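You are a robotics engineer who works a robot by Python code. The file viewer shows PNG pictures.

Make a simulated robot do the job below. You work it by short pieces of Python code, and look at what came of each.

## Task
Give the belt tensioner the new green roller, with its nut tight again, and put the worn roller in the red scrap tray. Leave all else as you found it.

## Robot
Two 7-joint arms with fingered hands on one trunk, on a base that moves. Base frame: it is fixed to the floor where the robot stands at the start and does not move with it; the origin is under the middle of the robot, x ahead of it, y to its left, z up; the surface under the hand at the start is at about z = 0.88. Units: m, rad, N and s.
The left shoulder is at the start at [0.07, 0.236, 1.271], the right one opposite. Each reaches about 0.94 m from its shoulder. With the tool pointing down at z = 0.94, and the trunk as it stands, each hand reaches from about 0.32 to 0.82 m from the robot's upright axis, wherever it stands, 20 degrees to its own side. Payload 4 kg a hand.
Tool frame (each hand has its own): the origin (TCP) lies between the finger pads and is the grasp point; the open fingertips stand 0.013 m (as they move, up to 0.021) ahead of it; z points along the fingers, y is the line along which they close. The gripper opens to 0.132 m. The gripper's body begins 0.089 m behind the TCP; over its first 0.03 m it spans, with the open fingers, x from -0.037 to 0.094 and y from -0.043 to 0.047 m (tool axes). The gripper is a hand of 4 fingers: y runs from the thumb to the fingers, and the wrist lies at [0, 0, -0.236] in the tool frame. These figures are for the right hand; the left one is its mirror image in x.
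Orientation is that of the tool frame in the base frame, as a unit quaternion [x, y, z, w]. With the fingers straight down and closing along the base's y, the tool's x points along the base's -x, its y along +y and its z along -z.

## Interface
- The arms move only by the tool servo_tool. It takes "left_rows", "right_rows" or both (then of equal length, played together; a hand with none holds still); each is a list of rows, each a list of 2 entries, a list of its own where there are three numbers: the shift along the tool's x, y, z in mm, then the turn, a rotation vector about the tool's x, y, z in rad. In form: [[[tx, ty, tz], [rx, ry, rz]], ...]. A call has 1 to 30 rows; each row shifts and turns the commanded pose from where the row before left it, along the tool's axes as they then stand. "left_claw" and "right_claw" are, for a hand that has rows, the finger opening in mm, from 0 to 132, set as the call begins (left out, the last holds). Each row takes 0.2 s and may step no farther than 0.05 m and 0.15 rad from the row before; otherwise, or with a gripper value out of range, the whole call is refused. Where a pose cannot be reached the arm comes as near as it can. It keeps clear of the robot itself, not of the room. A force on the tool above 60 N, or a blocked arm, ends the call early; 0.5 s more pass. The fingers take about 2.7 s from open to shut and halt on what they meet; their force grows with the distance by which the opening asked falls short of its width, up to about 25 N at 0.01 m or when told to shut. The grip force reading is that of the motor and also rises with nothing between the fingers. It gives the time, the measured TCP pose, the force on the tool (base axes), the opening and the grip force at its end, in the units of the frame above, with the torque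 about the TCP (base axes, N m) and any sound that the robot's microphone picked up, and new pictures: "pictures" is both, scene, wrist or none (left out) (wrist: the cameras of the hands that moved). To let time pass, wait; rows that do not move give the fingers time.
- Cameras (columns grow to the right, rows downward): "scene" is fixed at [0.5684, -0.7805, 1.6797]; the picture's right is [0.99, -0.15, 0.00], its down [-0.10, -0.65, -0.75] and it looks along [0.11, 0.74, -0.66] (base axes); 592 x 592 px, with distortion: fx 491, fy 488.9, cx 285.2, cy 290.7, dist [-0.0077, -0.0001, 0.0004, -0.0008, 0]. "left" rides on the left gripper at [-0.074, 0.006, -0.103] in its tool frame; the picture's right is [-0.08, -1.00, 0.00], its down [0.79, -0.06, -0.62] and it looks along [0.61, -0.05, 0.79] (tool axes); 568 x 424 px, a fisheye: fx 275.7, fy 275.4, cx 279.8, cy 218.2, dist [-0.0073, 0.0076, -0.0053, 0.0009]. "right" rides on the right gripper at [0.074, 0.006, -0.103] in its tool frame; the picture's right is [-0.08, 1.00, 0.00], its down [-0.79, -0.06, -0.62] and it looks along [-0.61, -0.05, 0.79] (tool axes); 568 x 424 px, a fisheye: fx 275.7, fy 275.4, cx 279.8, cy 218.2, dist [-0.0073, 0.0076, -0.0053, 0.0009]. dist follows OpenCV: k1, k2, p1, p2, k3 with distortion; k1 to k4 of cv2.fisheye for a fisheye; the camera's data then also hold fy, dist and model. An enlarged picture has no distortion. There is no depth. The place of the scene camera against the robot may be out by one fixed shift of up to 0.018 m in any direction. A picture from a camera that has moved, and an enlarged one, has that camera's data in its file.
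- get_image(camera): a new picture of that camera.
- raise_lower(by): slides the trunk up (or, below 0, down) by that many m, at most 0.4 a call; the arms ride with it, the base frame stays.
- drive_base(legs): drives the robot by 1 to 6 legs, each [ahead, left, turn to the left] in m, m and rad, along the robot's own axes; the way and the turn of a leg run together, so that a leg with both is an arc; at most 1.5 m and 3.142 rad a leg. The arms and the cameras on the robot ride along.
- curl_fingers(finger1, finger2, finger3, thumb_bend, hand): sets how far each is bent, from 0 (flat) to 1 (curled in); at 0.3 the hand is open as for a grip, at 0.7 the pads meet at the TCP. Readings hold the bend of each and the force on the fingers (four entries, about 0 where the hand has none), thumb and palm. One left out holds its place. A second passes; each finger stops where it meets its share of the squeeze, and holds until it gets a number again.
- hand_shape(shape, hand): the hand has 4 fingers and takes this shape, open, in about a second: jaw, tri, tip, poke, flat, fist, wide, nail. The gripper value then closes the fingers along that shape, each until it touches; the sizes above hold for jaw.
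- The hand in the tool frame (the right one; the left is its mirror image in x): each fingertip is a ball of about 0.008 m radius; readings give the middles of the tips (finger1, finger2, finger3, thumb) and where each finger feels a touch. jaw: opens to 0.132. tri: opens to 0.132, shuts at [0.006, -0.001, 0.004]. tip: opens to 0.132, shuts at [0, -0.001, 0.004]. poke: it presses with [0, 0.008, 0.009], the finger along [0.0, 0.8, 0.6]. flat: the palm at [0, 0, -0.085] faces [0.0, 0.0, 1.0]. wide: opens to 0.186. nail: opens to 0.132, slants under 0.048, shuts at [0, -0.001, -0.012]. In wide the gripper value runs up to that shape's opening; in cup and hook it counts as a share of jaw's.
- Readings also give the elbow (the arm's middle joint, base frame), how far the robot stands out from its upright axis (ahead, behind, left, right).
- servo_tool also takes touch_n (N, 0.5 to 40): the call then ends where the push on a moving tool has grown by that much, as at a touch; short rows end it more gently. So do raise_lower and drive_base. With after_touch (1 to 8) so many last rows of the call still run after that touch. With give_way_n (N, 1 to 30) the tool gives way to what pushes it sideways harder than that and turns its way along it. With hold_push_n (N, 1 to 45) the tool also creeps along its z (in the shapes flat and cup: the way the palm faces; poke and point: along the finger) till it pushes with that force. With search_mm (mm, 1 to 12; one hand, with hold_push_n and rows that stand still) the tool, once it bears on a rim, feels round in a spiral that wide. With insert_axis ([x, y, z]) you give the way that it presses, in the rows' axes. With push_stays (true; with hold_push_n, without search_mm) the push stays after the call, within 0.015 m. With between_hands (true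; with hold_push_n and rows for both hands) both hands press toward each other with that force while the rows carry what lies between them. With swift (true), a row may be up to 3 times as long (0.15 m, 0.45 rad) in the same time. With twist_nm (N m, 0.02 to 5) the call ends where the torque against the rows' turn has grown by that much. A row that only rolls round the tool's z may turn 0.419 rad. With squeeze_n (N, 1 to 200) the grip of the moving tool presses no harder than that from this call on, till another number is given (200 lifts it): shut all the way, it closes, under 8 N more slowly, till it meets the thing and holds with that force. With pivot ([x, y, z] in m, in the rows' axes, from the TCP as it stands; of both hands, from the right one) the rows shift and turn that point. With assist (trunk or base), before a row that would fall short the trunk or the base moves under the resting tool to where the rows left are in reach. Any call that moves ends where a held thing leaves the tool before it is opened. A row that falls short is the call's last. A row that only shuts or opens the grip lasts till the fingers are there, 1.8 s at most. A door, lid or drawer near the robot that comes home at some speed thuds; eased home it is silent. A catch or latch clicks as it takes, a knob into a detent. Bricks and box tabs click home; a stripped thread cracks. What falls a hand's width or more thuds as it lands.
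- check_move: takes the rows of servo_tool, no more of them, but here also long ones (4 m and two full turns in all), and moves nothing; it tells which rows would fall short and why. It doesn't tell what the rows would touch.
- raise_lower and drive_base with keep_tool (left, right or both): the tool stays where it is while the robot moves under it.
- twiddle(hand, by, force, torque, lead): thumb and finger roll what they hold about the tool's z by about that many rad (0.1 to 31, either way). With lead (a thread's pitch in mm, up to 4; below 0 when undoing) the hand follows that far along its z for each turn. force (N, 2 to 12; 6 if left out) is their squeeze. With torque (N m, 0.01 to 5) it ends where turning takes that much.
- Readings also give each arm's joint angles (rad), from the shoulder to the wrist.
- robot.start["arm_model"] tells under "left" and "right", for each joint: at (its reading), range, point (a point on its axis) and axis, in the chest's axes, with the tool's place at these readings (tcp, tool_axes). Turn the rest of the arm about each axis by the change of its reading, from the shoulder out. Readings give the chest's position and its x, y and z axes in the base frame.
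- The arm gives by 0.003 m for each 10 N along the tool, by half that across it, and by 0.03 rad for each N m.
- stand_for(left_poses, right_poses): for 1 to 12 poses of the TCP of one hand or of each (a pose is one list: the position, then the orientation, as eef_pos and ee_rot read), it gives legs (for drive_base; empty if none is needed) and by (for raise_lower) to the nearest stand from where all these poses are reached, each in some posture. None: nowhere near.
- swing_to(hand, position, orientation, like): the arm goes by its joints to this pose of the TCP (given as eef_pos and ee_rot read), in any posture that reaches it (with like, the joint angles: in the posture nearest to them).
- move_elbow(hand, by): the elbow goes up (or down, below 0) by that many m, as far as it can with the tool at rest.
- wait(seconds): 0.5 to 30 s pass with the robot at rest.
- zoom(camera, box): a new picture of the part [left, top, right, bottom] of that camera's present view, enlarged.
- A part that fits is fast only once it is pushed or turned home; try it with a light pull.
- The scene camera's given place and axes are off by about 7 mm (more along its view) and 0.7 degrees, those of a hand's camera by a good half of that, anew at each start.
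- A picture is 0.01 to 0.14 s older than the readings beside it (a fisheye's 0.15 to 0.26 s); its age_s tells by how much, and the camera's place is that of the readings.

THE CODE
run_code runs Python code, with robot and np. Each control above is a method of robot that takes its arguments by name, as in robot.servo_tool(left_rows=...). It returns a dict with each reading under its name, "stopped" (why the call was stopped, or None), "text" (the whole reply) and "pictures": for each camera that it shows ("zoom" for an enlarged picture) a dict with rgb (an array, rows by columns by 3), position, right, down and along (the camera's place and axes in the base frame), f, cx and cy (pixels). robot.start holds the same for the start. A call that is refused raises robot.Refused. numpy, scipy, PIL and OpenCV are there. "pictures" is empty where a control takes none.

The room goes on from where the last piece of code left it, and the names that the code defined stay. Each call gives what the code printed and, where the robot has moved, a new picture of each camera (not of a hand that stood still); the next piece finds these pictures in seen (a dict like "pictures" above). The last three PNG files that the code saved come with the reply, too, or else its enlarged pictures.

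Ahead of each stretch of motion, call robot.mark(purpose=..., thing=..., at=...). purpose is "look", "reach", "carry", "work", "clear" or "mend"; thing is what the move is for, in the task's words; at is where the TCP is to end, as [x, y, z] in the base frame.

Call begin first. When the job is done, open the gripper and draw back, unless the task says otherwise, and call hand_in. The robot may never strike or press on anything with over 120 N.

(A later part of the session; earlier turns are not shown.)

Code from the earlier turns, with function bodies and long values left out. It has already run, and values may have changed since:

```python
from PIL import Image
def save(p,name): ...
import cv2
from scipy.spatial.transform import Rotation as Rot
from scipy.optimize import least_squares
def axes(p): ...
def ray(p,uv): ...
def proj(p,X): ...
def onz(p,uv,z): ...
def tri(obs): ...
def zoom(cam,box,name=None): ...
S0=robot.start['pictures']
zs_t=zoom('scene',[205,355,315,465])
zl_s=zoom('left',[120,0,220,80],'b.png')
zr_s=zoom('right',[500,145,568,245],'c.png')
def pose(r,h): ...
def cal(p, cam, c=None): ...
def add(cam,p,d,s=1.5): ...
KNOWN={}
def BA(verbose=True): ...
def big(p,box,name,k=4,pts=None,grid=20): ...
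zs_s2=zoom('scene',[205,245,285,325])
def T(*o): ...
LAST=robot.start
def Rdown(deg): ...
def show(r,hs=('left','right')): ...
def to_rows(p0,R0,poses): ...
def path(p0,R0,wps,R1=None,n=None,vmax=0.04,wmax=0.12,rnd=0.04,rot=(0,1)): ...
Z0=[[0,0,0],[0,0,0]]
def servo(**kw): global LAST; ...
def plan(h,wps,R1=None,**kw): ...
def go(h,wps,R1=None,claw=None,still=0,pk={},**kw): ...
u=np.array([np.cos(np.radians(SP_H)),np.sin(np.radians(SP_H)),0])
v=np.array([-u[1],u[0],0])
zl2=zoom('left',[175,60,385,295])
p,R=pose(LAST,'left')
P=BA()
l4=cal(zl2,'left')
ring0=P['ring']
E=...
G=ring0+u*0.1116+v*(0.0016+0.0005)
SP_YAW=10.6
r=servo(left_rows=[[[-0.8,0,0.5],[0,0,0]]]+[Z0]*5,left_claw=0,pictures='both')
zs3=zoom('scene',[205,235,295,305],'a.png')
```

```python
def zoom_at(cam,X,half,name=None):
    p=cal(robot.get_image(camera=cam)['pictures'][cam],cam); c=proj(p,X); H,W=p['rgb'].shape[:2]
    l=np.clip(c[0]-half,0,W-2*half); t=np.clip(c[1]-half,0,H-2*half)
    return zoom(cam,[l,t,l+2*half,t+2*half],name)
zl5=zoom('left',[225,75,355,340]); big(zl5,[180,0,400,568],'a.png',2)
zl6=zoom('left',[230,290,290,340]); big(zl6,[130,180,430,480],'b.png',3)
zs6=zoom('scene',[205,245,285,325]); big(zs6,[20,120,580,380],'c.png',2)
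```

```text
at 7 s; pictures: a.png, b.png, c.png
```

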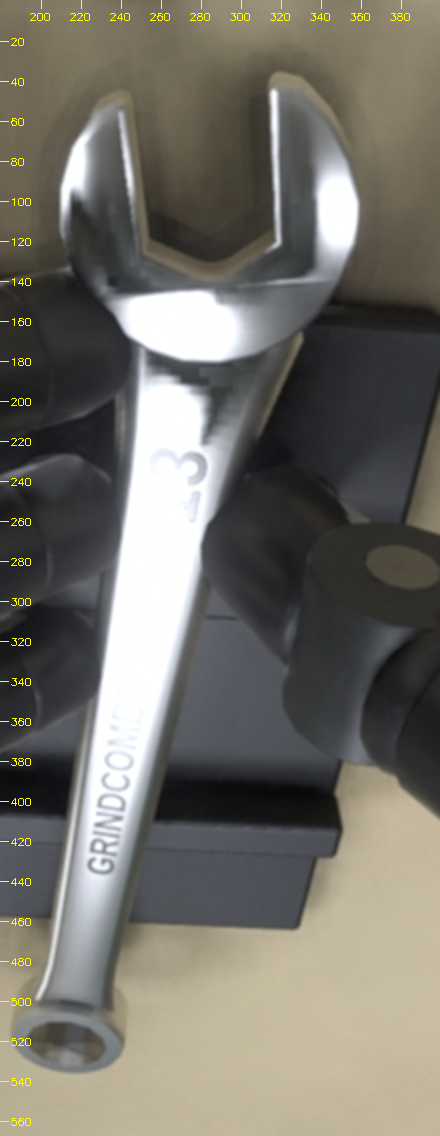

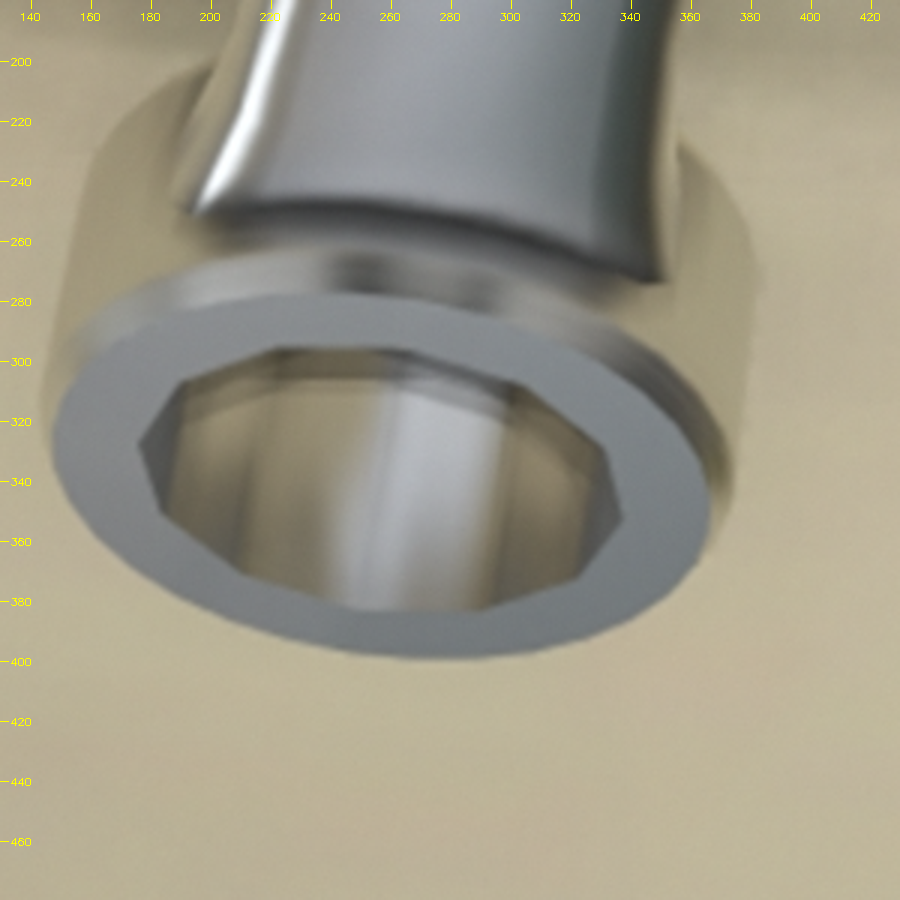

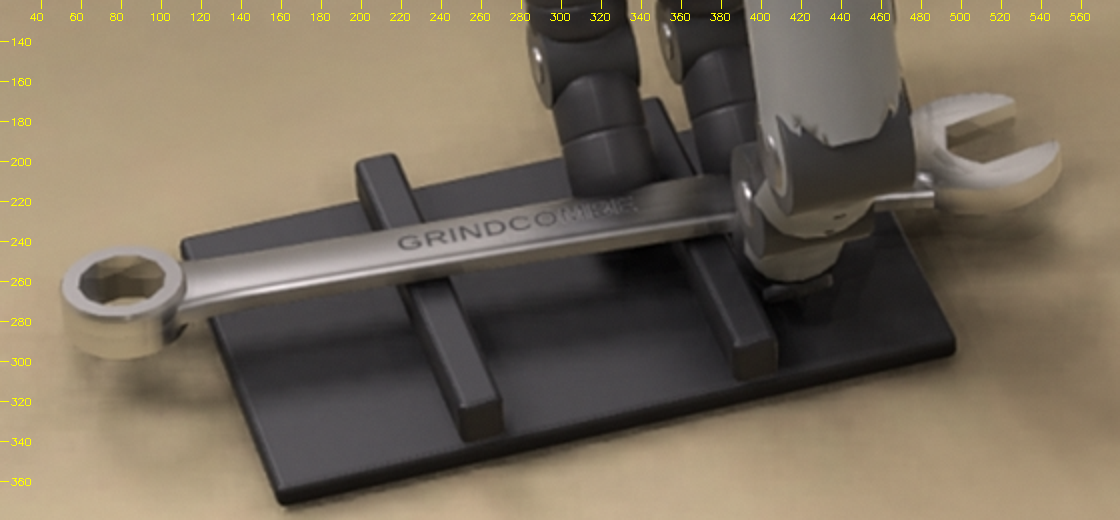

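```python
def fit_pose(obs,p0,R0,prior=None):
    def res(x):
        R=Rot.from_rotvec(x[3:]).as_matrix()@R0; p=p0+x[:3]; r=[]
        for pic,M,uv,s in obs: r+=list((proj(pic,p+R@np.array(M,float))-uv)/s)
        if prior is not None: r+=list(x/prior)
        return np.array(r)
    s=least_squares(res,np.zeros(6),x_scale=[.001]*3+[.01]*3)
    return p0+s.x[:3],Rot.from_rotvec(s.x[3:]).as_matrix()@R0,s.fun
def dod(k,r=0.00745): a=np.radians(30*k); return [r*np.cos(a),r*np.sin(a),0]
a6=cal(zl6,'left'); b6=cal(zs6,'scene'); a5=cal(zl5,'left')
vs=[(264,296),(305,308),(331,329),(337,352),(322,372),(289,383),(248,383),(210,370),(183,350),(176,327),(190,307),(222,295)]
# model points from the views before the grasp
Rs0=Rot.from_euler('z',10.15,degrees=True).as_matrix()
jn=T((cal(zs_s2,'scene'),(540,186)),(l4,(304,62)),(cal(zr_s,'right'),(192,435))); jf=T((cal(zs_s2,'scene'),(519,166)),(l4,(242,76))); print(jn,jf)
Mjn=Rs0.T@(jn[0]-ring0); Mjf=Rs0.T@(jf[0]-ring0); M13=Rs0.T@(P['n13']-ring0); print(Mjn,Mjf,M13)
obs=[(a6,dod(-k),np.array(q),1.5) for k,q in enumerate(vs)]+[(b6,[0,0,0],np.array((80.5,259.5)),0.5),(a5,Mjn,np.array((316,44)),2),(a5,Mjf,np.array((239,52)),2),(b6,Mjn,np.array((547,191)),2),(b6,Mjf,np.array((527,170)),2),(a5,M13,np.array((270,242)),2)]
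ps,Rs,f=fit_pose(obs,ring0,Rs0); print(ps,Rot.from_matrix(Rs).as_euler('ZYX',degrees=True),np.round(f,1))
p,R=pose(LAST,'left'); GRASP_SP=(p.copy(),R.copy())
sp_t=R.T@(ps-p); sp_R=R.T@Rs; print('in tool',sp_t,sp_R)
```

```text
(array([0.6942, 0.1943, 0.8989]), [0.29, 0.42, 0.47]) (array([0.6881, 0.2074, 0.8977]), [0.46, 0.46])
[ 0.1617 -0.0017 -0.0019] [ 0.158   0.0123 -0.003 ] [ 0.1189  0.0001 -0.002 ]
[0.5353 0.1734 0.9004] [ 6.219  -0.5115 -4.1021] [ 0.4  0.4 -0.4  0.7 -0.2  0.5 -0.4  0.6 -0.9  0.1 -0.6 -0.2 -0.3 -0.6 -0.6  0.3 -0.3  0.5 -0.6  0.5 -0.4  0.5  0.1  0.8  5.2  6.3  0.1  0.9 -0.5 -0.1  0.6
  0.3  0.5  1.8 -1.6  1.2]
in tool [0.1112 0.006  0.0021] [[-0.997  -0.0779  0.0015]
 [-0.0776  0.9945  0.0698]
 [-0.007   0.0695 -0.9976]]
at 7 s; pictures: none, as the robot has not moved
```

```python
NUT=np.mean([P['n'+k] for k in 'ABCDEF'],0); STUD=P['stud'].copy(); print(NUT,STUD)
def hand_for_spanner(ringtop,phi):
    Rs=Rot.from_euler('z',phi,degrees=True).as_matrix(); R=Rs@sp_R.T
    return np.array(ringtop)-R@sp_t,R
pt,Rt=hand_for_spanner([STUD[0],STUD[1],STUD[2]+0.009+0.010],66)
p,R=pose(LAST,'left')
wps=[p+[0,0,0.09],pt+[0,0.03,0.05],pt]
rows=plan('left',wps,Rt,rot=(0.12,0.9)); print(len(rows),pt,robot.check_move(left_rows=rows)['text'])
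robot.mark(purpose='carry',thing='spanner',at=pt.tolist())
r=go('left',wps,Rt,pk=dict(rot=(0.12,0.9)),still=1)
```

```text
[ 0.5947 -0.2101  0.9832] [ 0.5947 -0.2101  0.9888]
14 [ 0.6377 -0.1073  1.0093] left hand would fall short: row 11, 12, 13 (row 11: the arm would meet the robot's body; short by 0.021 m and 0.07 rad; no clear posture reaches the last pose from here; it does with the base 0.1 m ahead and 0.0 to the left; it does with the tool turned by [-0.087, -0.244, 0.0] rad about the base axes; with assist the robot looks for a place from which the rows are in reach)
left fingertips at the last pose, as now bent (base frame): [[0.634, -0.083, 1.003], [0.626, -0.104, 1.003], [0.618, -0.126, 1.003], [0.652, -0.113, 1.003]]
t 10.7 stopped: None
left [ 0.6368 -0.0468  1.047 ] yaw 62.68 z [-0.0533  0.026  -0.9982] F [0.4, -0.5, -0.6] T [0.0, -0.03, 0.02] w 0.0115 gf 25.2 ff [8.2, 7.4, 7.9, 0.0, 23.1, 0.0]
   tips [[-0.0233, 0.013, 0.0047], [0.0003, 0.0119, 0.0053], [0.0226, 0.0127, 0.0046], [0.0006, -0.0143, 0.0025]] q [1.948, -0.37, -2.445, 0.675, -1.216, 1.026, -1.005]
   | left_touch: [[-0.025, 0.0071, 0.0045], [0.0006, 0.0061, 0.0032], [0.0233, 0.0069, 0.0052], [-0.0008, -0.009, 0.0032]]
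   | left hand out of reach, approached as far as the arm can: row 11 (row 11: the arm would meet the robot's body; short by 0.02 m and 0.07 rad)
   | left joints allow a turn about the tool's z of: [2.269, -0.175]
at 11 s; pictures: scene, left
```

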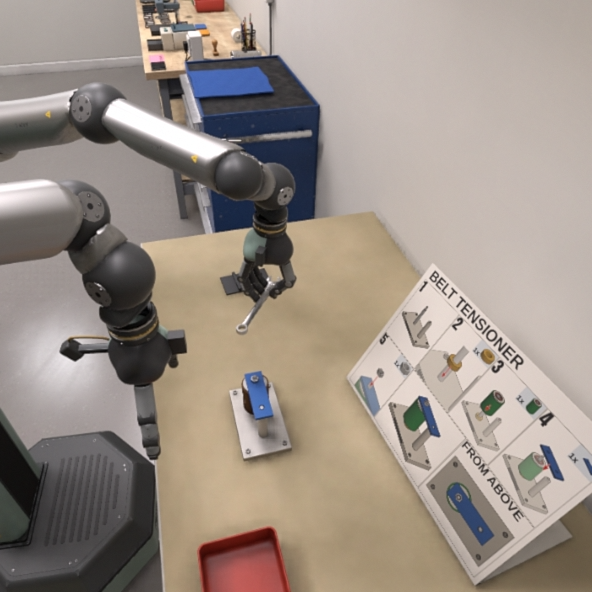

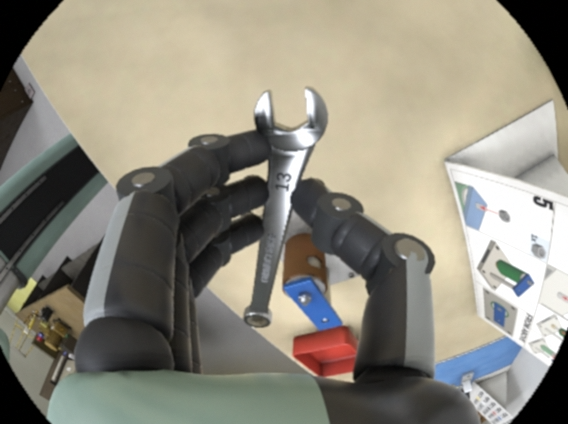

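```python
def P7(p,R): return list(map(float,p))+Rot.from_matrix(R).as_quat().tolist()
LP=[P7(*hand_for_spanner([STUD[0],STUD[1],z],ph)) for ph in (50,66,96,126) for z in (0.986,1.03)]
RP=[P7([0.595,-0.21,0.99],Rdown(0)),P7([0.595,-0.21,1.10],Rdown(0)),P7([0.598,-0.24,0.98],Rdown(96)),P7([0.55,-0.55,0.93],Rdown(0))]
print(robot.stand_for(left_poses=LP)['text']); print(robot.stand_for(left_poses=LP[2:6])['text']); print(robot.stand_for(right_poses=RP)['text'])
z=zoom('left',[280,230,480,424],'a.png'); z=zoom('left',[430,80,568,260],'b.png')
# which bench spots has no camera seen yet?
im=np.array(S0['right']['rgb']).astype(np.uint8).copy(); im=cv2.resize(im,None,fx=2,fy=2)
for x in np.arange(0.4,1.11,0.1):
    for y in np.arange(-0.8,-0.39,0.1):
        q=proj(cal(S0['right'],'right'),[x,y,0.88])*2; cv2.circle(im,(int(q[0]),int(q[1])),2,(255,255,0),-1); cv2.putText(im,'%d,%d'%(round(x*10),round(-y*10)),(int(q[0]),int(q[1])),0,.35,(0,255,255),1)
Image.fromarray(im[200:848,0:700]).save('c.png')
```

```text
legs: [[0.15, -0.075, 0.0]]
by: 0.0
legs: [[0.15, 0.0, 0.0]]
by: 0.0
legs: []
by: 0.0
at 11 s; pictures: scene, a.png, b.png, c.png
```

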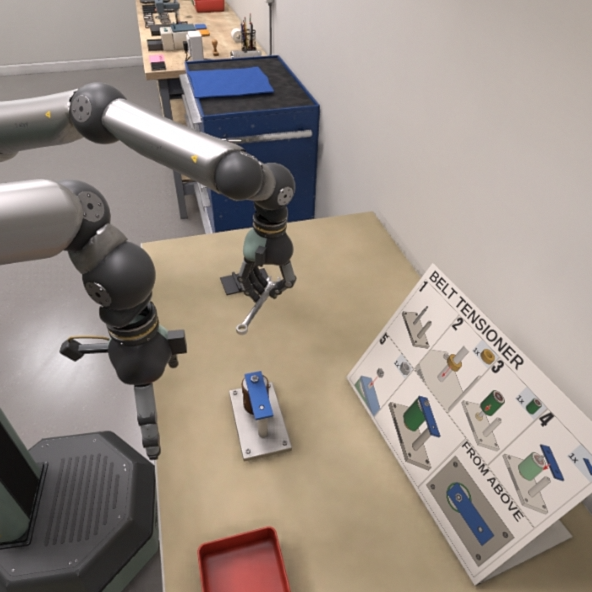

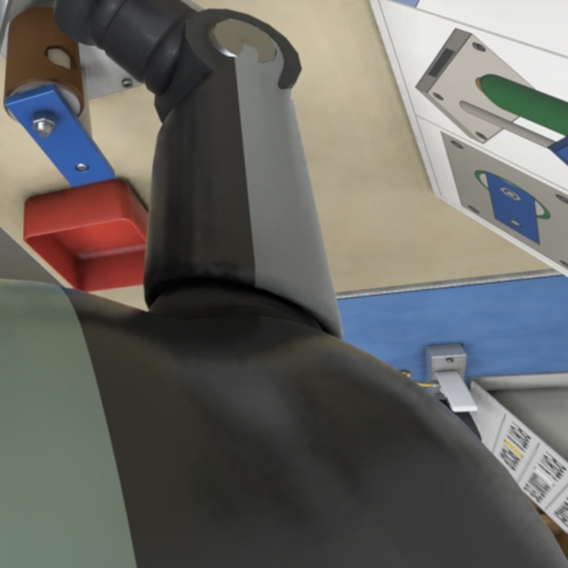

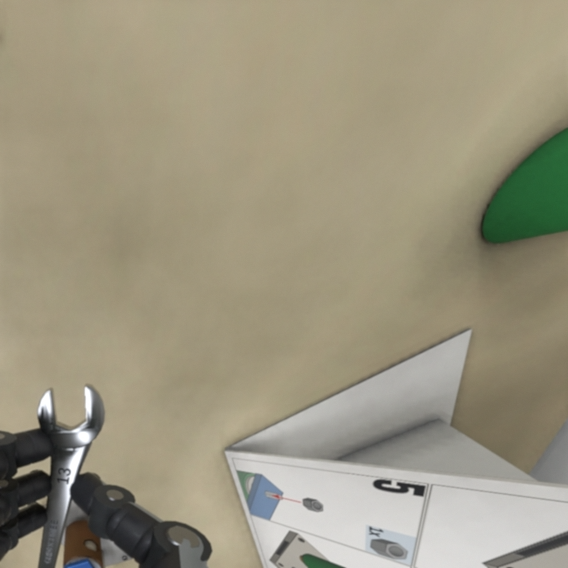

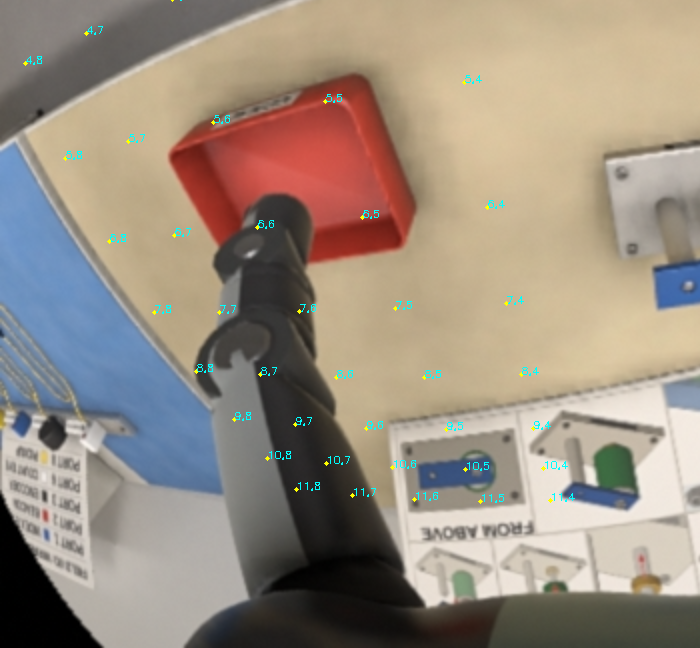

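```python
zg=zoom('left',[430,80,568,260]); g=cal(zg,'left'); print({k:v for k,v in zg.items() if k!='rgb'})
for q in [(483,235),(500,190),(530,152),(566,128),(566,232),(470,328),(225,450)]: print(q,onz(g,q,0.879))
zg2=zoom('left',[490,40,568,160],'a.png'); print(zg2['f'],zg2['cx'],zg2['cy'])
zg3=zoom('scene',[370,200,490,320],'b.png')
sc=cal(S0['scene'],'scene')
print('board corners',onz(sc,(347,378),0.879),onz(sc,(475,585),0.879),onz(sc,(572,536),0.879),'bench',onz(sc,(374,211),0.879),onz(sc,(141,244),0.879),onz(sc,(163,590),0.879))
```

```text
{'position': array([0.6711, 0.0194, 1.1511]), 'right': array([ 0.9193, -0.389 , -0.0585]), 'down': array([-0.2746, -0.741 ,  0.6128]), 'along': array([-0.2818, -0.5473, -0.7881]), 'f': 236.5, 'cx': 60.6, 'cy': 507.0, 'age_s': 0.206}
(483, 235) [ 0.9559 -0.0478  0.879 ]
(500, 190) [ 0.9544 -0.0253  0.879 ]
(530, 152) [ 0.9617 -0.0124  0.879 ]
(566, 128) [ 0.9747 -0.0088  0.879 ]
(566, 232) [ 1.005  -0.0674  0.879 ]
(470, 328) [ 0.9758 -0.1136  0.879 ]
(225, 450) [ 0.7904 -0.1608  0.879 ]
303.2 -82.5 650.1
board corners [ 0.79   -0.1554  0.879 ] [ 0.8859 -0.5644  0.879 ] [ 1.0722 -0.5208  0.879 ] bench [1.0288 0.4614 0.879 ] [0.3344 0.3868 0.879 ] [ 0.4242 -0.5016  0.879 ]
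at 11 s; pictures: a.png, b.png
```

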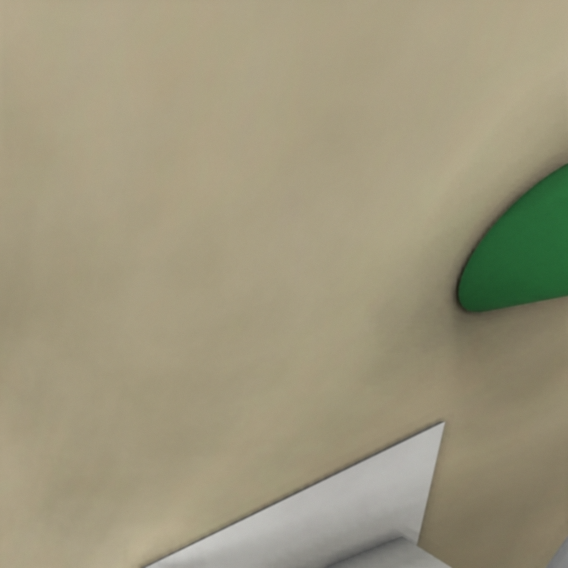

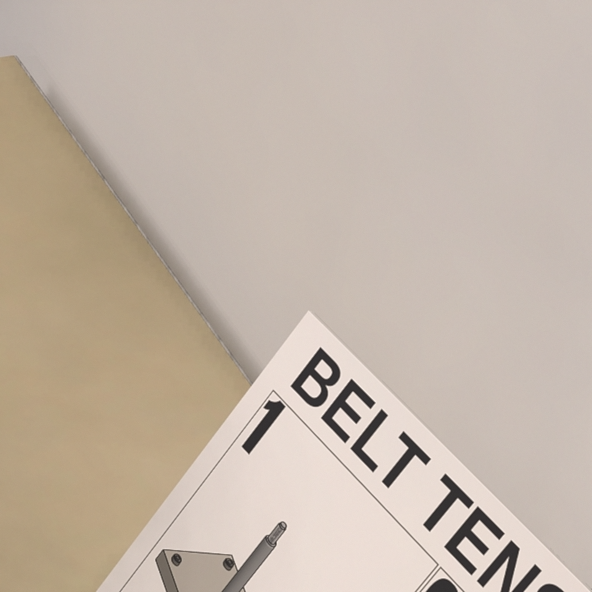

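```python
za=zoom('right',[250,0,500,110],'a.png'); zb=zoom('right',[0,40,240,200],'b.png'); zc=zoom('scene',[0,400,200,592],'c.png')
for z in (za,zb): print({k:v for k,v in z.items() if k!='rgb'})
```

```text
{'position': array([ 0.3692, -0.329 ,  1.2144]), 'right': array([0.0776, 0.997 , 0.0003]), 'down': array([ 0.786 , -0.0614,  0.6151]), 'along': array([ 0.6132, -0.0475, -0.7885]), 'f': 248.7, 'cx': 34.5, 'cy': 533.1, 'age_s': 0.247}
{'position': array([ 0.3692, -0.329 ,  1.2144]), 'right': array([0.0776, 0.997 , 0.0003]), 'down': array([ 0.786 , -0.0614,  0.6151]), 'along': array([ 0.6132, -0.0475, -0.7885]), 'f': 273.4, 'cx': 586.1, 'cy': 586.1, 'age_s': 0.247}
at 11 s; pictures: a.png, b.png, c.png
```

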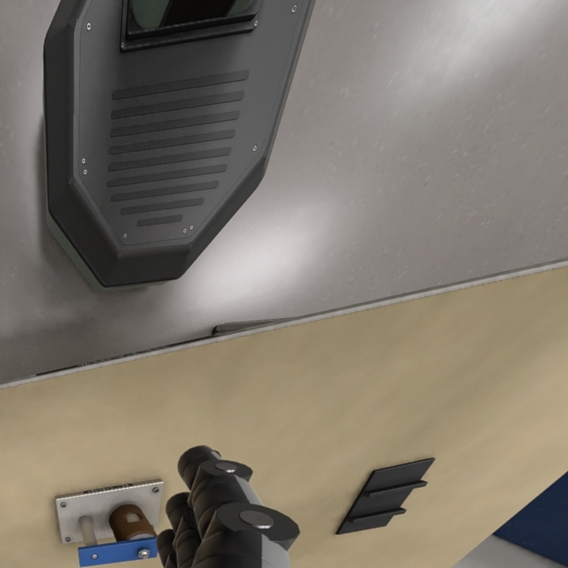

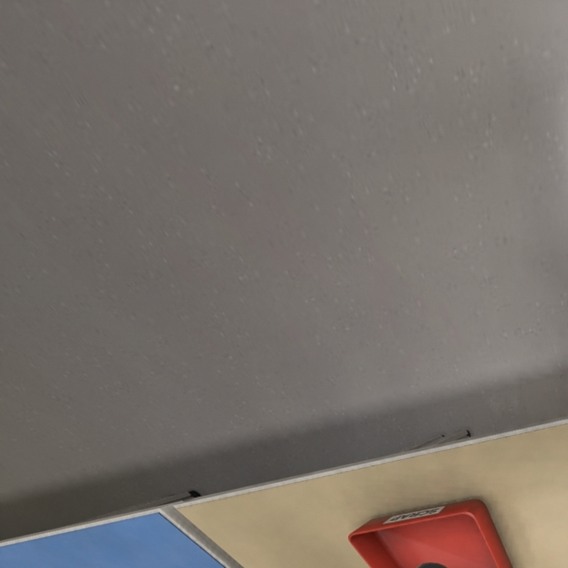

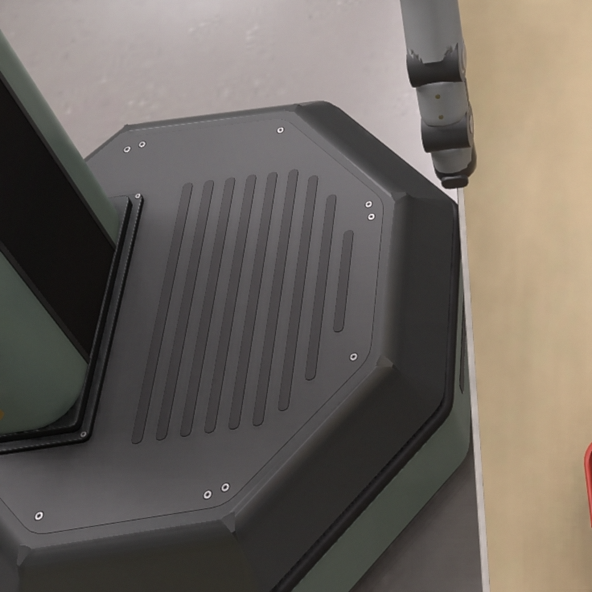

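```python
A=cal(za,'right');B=cal(zb,'right');C=cal(zc,'scene')
print('screw front right',T((A,(125,236)),(C,(353,356))))
print('screw front left',T((A,(185,231)),(C,(371,216))))
print('front right corner',T((A,(105,287)),(C,(449,400))),'front left',T((A,(180,279)),(C,(458,205))))
print('side',T((A,(85,172)),(C,(225,487))))
for nm,p,q in (('a',A,(213,333)),('a2',A,(290,319)),('a3',A,(40,373)),('a4',A,(100,362)),('b',B,(469,433)),('b2',B,(193,494)),('b3',B,(443,437))):
    print(nm,onz(p,q,0.0),onz(p,q,0.8))
print('edge',[onz(A,q,0.879) for q in [(0,388),(300,320),(566,266)]],[onz(B,q,0.879) for q in [(175,508),(566,423)]])
z1=zoom('right',[410,30,490,70],'a.png'); z2=zoom('right',[270,40,350,80],'b.png'); z3=zoom('right',[130,65,200,115],'c.png')
```

```text
screw front right (array([ 0.1855, -0.0791,  0.2473]), [0.14, 0.14])
screw front left (array([0.1875, 0.0743, 0.2388]), [0.08, 0.08])
front right corner (array([ 0.2686, -0.107 ,  0.1813]), [0.14, 0.14]) front left (array([0.267 , 0.1137, 0.1711]), [1.37, 1.37])
side (array([ 0.0801, -0.1848,  0.2472]), [0.4, 0.4])
a [0.4097 0.3527 0.    ] [ 0.3847 -0.0971  0.8   ]
a2 [0.391  0.6227 0.    ] [ 0.3784 -0.0055  0.8   ]
a3 [ 0.4845 -0.311   0.    ] [ 0.4101 -0.3222  0.8   ]
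a4 [ 0.4668 -0.068   0.    ] [ 0.4041 -0.2398  0.8   ]
b [ 0.5209 -0.7954  0.    ] [ 0.4225 -0.4865  0.8   ]
b2 [ 0.6545 -2.0946  0.    ] [ 0.4678 -0.9272  0.8   ]
b3 [ 0.5261 -0.902  -0.    ] [ 0.4242 -0.5227  0.8   ]
edge [array([ 0.4137, -0.3707,  0.879 ]), array([ 0.3788, -0.057 ,  0.879 ]), array([0.3588, 0.1667, 0.879 ])] [array([ 0.4638, -0.8512,  0.879 ]), array([ 0.4119, -0.3515,  0.879 ])]
at 11 s; pictures: a.png, b.png, c.png
```

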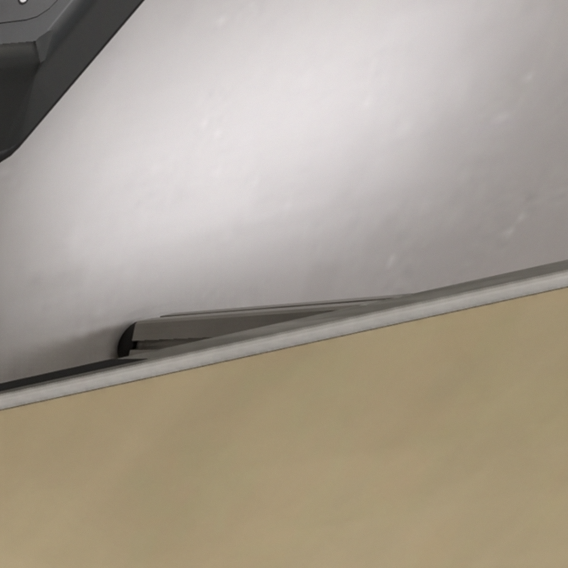

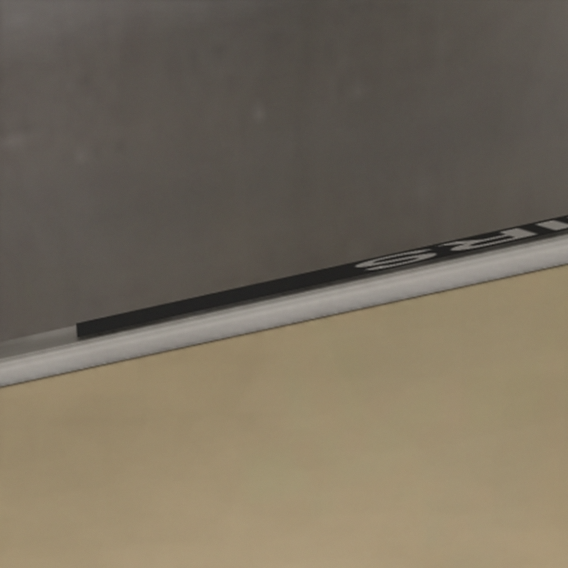

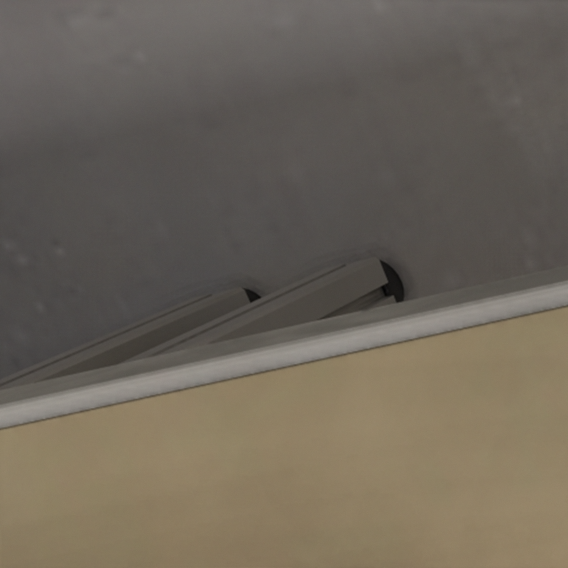

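```python
def Rtilt(yaw,tilt,az):
    # tool down with this yaw, then its fingers swung by tilt toward azimuth az
    a=np.radians(az); ax=np.array([np.sin(a),-np.cos(a),0])
    return Rot.from_rotvec(ax*np.radians(tilt)).as_matrix()@Rdown(yaw)
print(Rtilt(0,20,0)[:,2])
GR=np.array([0.977,-0.035,0.925])
for tilt,az in ((0,0),(15,0),(25,0),(35,0),(25,-15),(35,-15),(45,-10)):
    RPg=[P7(GR,Rtilt(az,tilt,az)),P7(GR+[0,0,0.06],Rtilt(az,tilt,az))]
    print(tilt,az,robot.stand_for(right_poses=RPg)['text'].replace('\n',' '),'|',robot.stand_for(right_poses=RPg+RP,left_poses=LP[2:6])['text'].replace('\n',' '))
sc=cal(S0['scene'],'scene'); o,d=ray(sc,(432,264))
for x in (0.87,0.883,0.9,0.92): print('apex?',o+d*(x-o[0])/d[0])
# roller size
b=cal(zs_t,'scene')
print([onz(b,q,0.968) for q in [(197,160),(340,140)]])
```

```text
[ 0.342   0.     -0.9397]
0 0 legs: [[0.375, 0.0, 0.0], [0.0, 0.0, 0.262]] by: 0.0 | legs: None by: None
15 0 legs: [[0.375, -0.075, 0.0]] by: 0.0 | legs: None by: None
25 0 legs: [[0.225, 0.0, 0.0], [0.0, 0.0, 0.262]] by: 0.0 | legs: [[0.3, 0.0, 0.0], [0.0, 0.0, -0.262]] by: 0.0
35 0 legs: [[0.3, -0.075, 0.0]] by: 0.0 | legs: [[0.3, 0.0, 0.0], [0.0, 0.0, -0.262]] by: -0.1
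25 -15 legs: [[0.225, 0.075, 0.0], [0.0, 0.0, 0.262]] by: 0.0 | legs: [[0.3, 0.0, 0.0], [0.0, 0.0, -0.262]] by: 0.0
35 -15 legs: [[0.225, 0.0, 0.0], [0.0, 0.0, 0.262]] by: 0.0 | legs: [[0.3, 0.0, 0.0], [0.0, 0.0, -0.262]] by: -0.1
45 -10 legs: [[0.3, 0.0, 0.0]] by: 0.0 | legs: [[0.3, 0.0, 0.0], [0.0, 0.0, -0.262]] by: -0.1
apex? [ 0.87   -0.2311  1.2349]
apex? [ 0.883  -0.2084  1.2155]
apex? [ 0.9    -0.1787  1.1902]
apex? [ 0.92   -0.1438  1.1604]
[array([ 0.57  , -0.2097,  0.968 ]), array([ 0.6194, -0.2083,  0.968 ])]
at 11 s; pictures: scene
```

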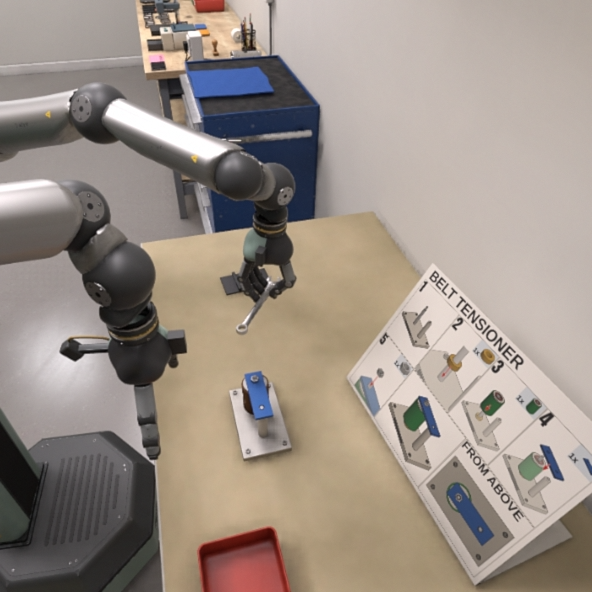

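```python
AM=robot.start['arm_model']
def fk(h,q,pts=False):
    m=AM[h]; R=np.eye(3); t=np.zeros(3); out=[]
    for i in range(7):
        c=np.array(m['point'][i]); out.append(R@c+t)
        Ri=Rot.from_rotvec(np.array(m['axis'][i])/np.linalg.norm(m['axis'][i])*(q[i]-m['at'][i])).as_matrix()
        t=t+R@(c-Ri@c); R=R@Ri
    p=R@np.array(m['tcp'])+t; Rt=R@np.array(m['tool_axes']).T
    return (p,Rt,np.array(out)) if pts else (p,Rt)
def ik(h,p,R,base=(0,0,0),dz=0,q0=None,margin=0.05,tries=1):
    Rb=Rot.from_euler('z',base[2]).as_matrix(); c=np.array([base[0],base[1],1.271+dz])
    pc=Rb.T@(np.array(p)-c); Rc=Rb.T@R; rg=np.array(AM[h]['range']); lo,hi=rg[:,0]+margin,rg[:,1]-margin
    q0=np.array(AM[h]['at'] if q0 is None else q0); best=None; rng=np.random.default_rng(0)
    for k in range(tries):
        qs=np.clip(q0 if k==0 else rng.uniform(lo,hi),lo+1e-3,hi-1e-3)
        def res(q):
            a,b=fk(h,q); return np.r_[(a-pc),0.2*Rot.from_matrix(Rc.T@b).as_rotvec(),0.001*(q-qs)]
        s=least_squares(res,qs,bounds=(lo,hi),max_nfev=60); e=np.linalg.norm(s.fun[:6])
        if best is None or e<best[0]-1e-4: best=(e,s.x)
        if best[0]<0.001: break
    pts=fk(h,best[1],True)[2]@Rb.T+c
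    return best[0],best[1],pts
p,R=pose(LAST,'left'); a,b=fk('left',LAST['left_joint angles']); print(a+LAST['chest position'],p, LAST['chest position'])
for base in ((0.15,-0.05,0),(0.2,0,0),(0.25,0,0),(0.2,0.0,0.1)):
  for h in ('right','left'):
    for tilt,az in ((0,0),(20,0),(30,0),(30,-15),(45,-10),(45,10)):
        e,q,pts=ik(h,GR,Rtilt(az,tilt,az),base,dz=-0.05)
        print(base,h,tilt,az,'err %.3f'%e,np.round(q,2),'elbow',np.round(pts[3],2),'wrist',np.round(pts[5],2))
```

```text
[ 0.6348 -0.0466  1.053 ] [ 0.6368 -0.0468  1.047 ] [0.0039, -0.0029, 1.2736]
(0.15, -0.05, 0) right 0 0 err 0.243 [-1.1   2.52  0.87  1.67 -0.44  0.14  1.15] elbow [ 0.49 -0.47  1.34] wrist [ 0.73 -0.27  1.18]
(0.15, -0.05, 0) right 20 0 err 0.218 [-1.1   2.52  0.85  1.72 -0.37 -0.04  1.05] elbow [ 0.49 -0.47  1.34] wrist [ 0.72 -0.26  1.17]
(0.15, -0.05, 0) right 30 0 err 0.210 [-1.1   2.52  0.83  1.74 -0.33 -0.13  1.  ] elbow [ 0.49 -0.47  1.34] wrist [ 0.71 -0.25  1.16]
(0.15, -0.05, 0) right 30 -15 err 0.222 [-1.1   2.52  0.85  1.75 -0.38 -0.16  1.22] elbow [ 0.49 -0.47  1.34] wrist [ 0.71 -0.25  1.16]
(0.15, -0.05, 0) right 45 -10 err 0.213 [-1.1   2.52  0.82  1.79 -0.3  -0.3   1.05] elbow [ 0.49 -0.47  1.34] wrist [ 0.7  -0.25  1.15]
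(0.15, -0.05, 0) right 45 10 err 0.193 [-1.1   2.52  0.79  1.77 -0.21 -0.22  0.79] elbow [ 0.49 -0.47  1.34] wrist [ 0.71 -0.25  1.15]
(0.15, -0.05, 0) left 0 0 err 0.074 [ 1.65 -0.24 -2.52  0.34 -0.82  0.81 -2.11] elbow [0.55 0.09 1.22] wrist [0.87 0.01 1.15]
(0.15, -0.05, 0) left 20 0 err 0.024 [ 1.62 -0.29 -2.52  0.29 -0.82  0.61 -2.12] elbow [0.54 0.07 1.21] wrist [ 0.86 -0.02  1.14]
(0.15, -0.05, 0) left 30 0 err 0.000 [ 1.62 -0.31 -2.52  0.33 -0.79  0.48 -2.08] elbow [0.54 0.07 1.21] wrist [ 0.86 -0.03  1.13]
(0.15, -0.05, 0) left 30 -15 err 0.000 [ 1.73 -0.16 -2.52  0.62 -0.57  0.46 -2.16] elbow [0.56 0.11 1.25] wrist [ 0.86 -0.    1.13]
(0.15, -0.05, 0) left 45 -10 err 0.000 [ 1.81 -0.04 -2.46  1.02 -0.48 -0.06 -2.  ] elbow [0.56 0.15 1.28] wrist [ 0.81 -0.01  1.09]
(0.15, -0.05, 0) left 45 10 err 0.000 [ 1.74 -0.26 -2.52  0.77 -0.76  0.   -1.68] elbow [0.55 0.08 1.25] wrist [ 0.81 -0.06  1.09]
(0.2, 0, 0) right 0 0 err 0.191 [-1.1   2.52  0.87  1.67 -0.52  0.17  1.14] elbow [ 0.54 -0.42  1.34] wrist [ 0.78 -0.22  1.17]
(0.2, 0, 0) right 20 0 err 0.164 [-1.1   2.52  0.84  1.73 -0.45 -0.04  1.06] elbow [ 0.54 -0.42  1.34] wrist [ 0.76 -0.21  1.16]
(0.2, 0, 0) right 30 0 err 0.154 [-1.1   2.52  0.82  1.77 -0.4  -0.15  1.02] elbow [ 0.54 -0.42  1.34] wrist [ 0.75 -0.2   1.15]
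(0.2, 0, 0) right 30 -15 err 0.168 [-1.1   2.52  0.84  1.78 -0.46 -0.18  1.25] elbow [ 0.54 -0.42  1.34] wrist [ 0.75 -0.2   1.16]
(0.2, 0, 0) right 45 -10 err 0.159 [-1.1   2.52  0.8   1.83 -0.36 -0.35  1.09] elbow [ 0.54 -0.42  1.34] wrist [ 0.74 -0.2   1.14]
(0.2, 0, 0) right 45 10 err 0.136 [-1.1   2.52  0.76  1.8  -0.25 -0.26  0.81] elbow [ 0.54 -0.42  1.34] wrist [ 0.74 -0.2   1.14]
(0.2, 0, 0) left 0 0 err 0.056 [ 1.68 -0.32 -2.52  0.38 -0.88  0.84 -2.05] elbow [0.59 0.11 1.23] wrist [0.9  0.   1.16]
(0.2, 0, 0) left 20 0 err 0.008 [ 1.7  -0.35 -2.52  0.45 -0.85  0.61 -1.99] elbow [0.59 0.1  1.24] wrist [ 0.89 -0.03  1.15]
(0.2, 0, 0) left 30 0 err 0.000 [ 1.81 -0.28 -2.5   0.79 -0.74  0.32 -1.79] elbow [0.59 0.12 1.28] wrist [ 0.86 -0.03  1.13]
(0.2, 0, 0) left 30 -15 err 0.000 [ 1.84 -0.16 -2.45  0.91 -0.61  0.29 -2.03] elbow [0.6  0.16 1.29] wrist [ 0.86 -0.    1.13]
(0.2, 0, 0) left 45 -10 err 0.000 [ 1.87 -0.1  -2.43  1.19 -0.56 -0.17 -1.87] elbow [0.6  0.18 1.3 ] wrist [ 0.81 -0.01  1.09]
(0.2, 0, 0) left 45 10 err 0.000 [ 1.81 -0.32 -2.48  0.94 -0.84 -0.06 -1.53] elbow [0.59 0.11 1.28] wrist [ 0.81 -0.06  1.09]
(0.25, 0, 0) right 0 0 err 0.165 [-1.1   2.52  0.89  1.72 -0.58  0.17  1.17] elbow [ 0.59 -0.42  1.34] wrist [ 0.81 -0.21  1.17]
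(0.25, 0, 0) right 20 0 err 0.139 [-1.1   2.52  0.87  1.8  -0.51 -0.06  1.1 ] elbow [ 0.59 -0.42  1.34] wrist [ 0.79 -0.2   1.16]
(0.25, 0, 0) right 30 0 err 0.130 [-1.1   2.52  0.84  1.84 -0.46 -0.19  1.07] elbow [ 0.59 -0.42  1.34] wrist [ 0.78 -0.19  1.15]
(0.25, 0, 0) right 30 -15 err 0.146 [-1.1   2.52  0.87  1.85 -0.53 -0.22  1.3 ] elbow [ 0.59 -0.42  1.34] wrist [ 0.78 -0.19  1.15]
(0.25, 0, 0) right 45 -10 err 0.138 [-1.1   2.52  0.82  1.91 -0.42 -0.41  1.14] elbow [ 0.59 -0.42  1.34] wrist [ 0.76 -0.18  1.14]
(0.25, 0, 0) right 45 10 err 0.112 [-1.1   2.52  0.77  1.88 -0.29 -0.32  0.84] elbow [ 0.59 -0.42  1.34] wrist [ 0.77 -0.19  1.13]
(0.25, 0, 0) left 0 0 err 0.030 [ 1.71 -0.35 -2.52  0.43 -0.99  0.89 -2.08] elbow [0.64 0.1  1.24] wrist [ 0.94 -0.01  1.16]
(0.25, 0, 0) left 20 0 err 0.000 [ 1.87 -0.25 -2.45  0.89 -0.81  0.46 -1.79] elbow [0.64 0.13 1.3 ] wrist [ 0.9  -0.03  1.15]
(0.25, 0, 0) left 30 0 err 0.000 [ 1.91 -0.18 -2.37  1.12 -0.8   0.14 -1.71] elbow [0.64 0.15 1.31] wrist [ 0.86 -0.03  1.13]
(0.25, 0, 0) left 30 -15 err 0.000 [ 1.92 -0.07 -2.36  1.21 -0.65  0.12 -1.96] elbow [0.65 0.19 1.32] wrist [ 0.86 -0.    1.13]
(0.25, 0, 0) left 45 -10 err 0.000 [ 1.94 -0.06 -2.39  1.42 -0.61 -0.29 -1.78] elbow [0.65 0.2  1.32] wrist [ 0.81 -0.01  1.09]
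(0.25, 0, 0) left 45 10 err 0.000 [ 1.9  -0.28 -2.41  1.21 -0.9  -0.17 -1.4 ] elbow [0.63 0.12 1.31] wrist [ 0.81 -0.06  1.09]
(0.2, 0.0, 0.1) right 0 0 err 0.153 [-1.1   2.52  0.83  1.59 -0.59  0.22  1.16] elbow [ 0.58 -0.38  1.34] wrist [ 0.82 -0.19  1.17]
(0.2, 0.0, 0.1) right 20 0 err 0.125 [-1.1   2.52  0.81  1.67 -0.52 -0.02  1.11] elbow [ 0.58 -0.38  1.34] wrist [ 0.8  -0.17  1.16]
(0.2, 0.0, 0.1) right 30 0 err 0.115 [-1.1   2.52  0.79  1.72 -0.47 -0.15  1.08] elbow [ 0.58 -0.38  1.34] wrist [ 0.78 -0.17  1.15]
(0.2, 0.0, 0.1) right 30 -15 err 0.130 [-1.1   2.52  0.82  1.73 -0.55 -0.18  1.32] elbow [ 0.58 -0.38  1.34] wrist [ 0.78 -0.17  1.15]
(0.2, 0.0, 0.1) right 45 -10 err 0.122 [-1.1   2.52  0.77  1.79 -0.44 -0.38  1.18] elbow [ 0.58 -0.38  1.34] wrist [ 0.76 -0.16  1.13]
(0.2, 0.0, 0.1) right 45 10 err 0.095 [-1.1   2.52  0.71  1.76 -0.3  -0.3   0.88] elbow [ 0.58 -0.38  1.33] wrist [ 0.77 -0.17  1.13]
(0.2, 0.0, 0.1) left 0 0 err 0.071 [ 1.72 -0.35 -2.52  0.49 -0.7   0.81 -1.92] elbow [0.57 0.14 1.25] wrist [0.89 0.03 1.15]
(0.2, 0.0, 0.1) left 20 0 err 0.030 [ 1.72 -0.35 -2.37  0.58 -0.8   0.45 -2.01] elbow [0.57 0.13 1.25] wrist [ 0.86 -0.    1.14]
(0.2, 0.0, 0.1) left 30 0 err 0.005 [ 1.45 -0.35 -1.16  0.29 -0.98 -0.65 -2.95] elbow [0.57 0.13 1.2 ] wrist [ 0.85 -0.03  1.13]
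(0.2, 0.0, 0.1) left 30 -15 err 0.000 [ 1.77 -0.34 -2.52  0.7  -0.57  0.42 -2.04] elbow [0.57 0.14 1.26] wrist [ 0.86 -0.    1.13]
(0.2, 0.0, 0.1) left 45 -10 err 0.000 [ 1.83 -0.24 -2.42  1.04 -0.54 -0.09 -1.9 ] elbow [0.58 0.17 1.28] wrist [ 0.81 -0.01  1.09]
(0.2, 0.0, 0.1) left 45 10 err 0.000 [ 1.59 -0.35 -2.    0.64 -0.98 -0.35 -2.03] elbow [0.57 0.13 1.22] wrist [ 0.81 -0.06  1.09]
at 11 s; pictures: none, as the robot has not moved
```

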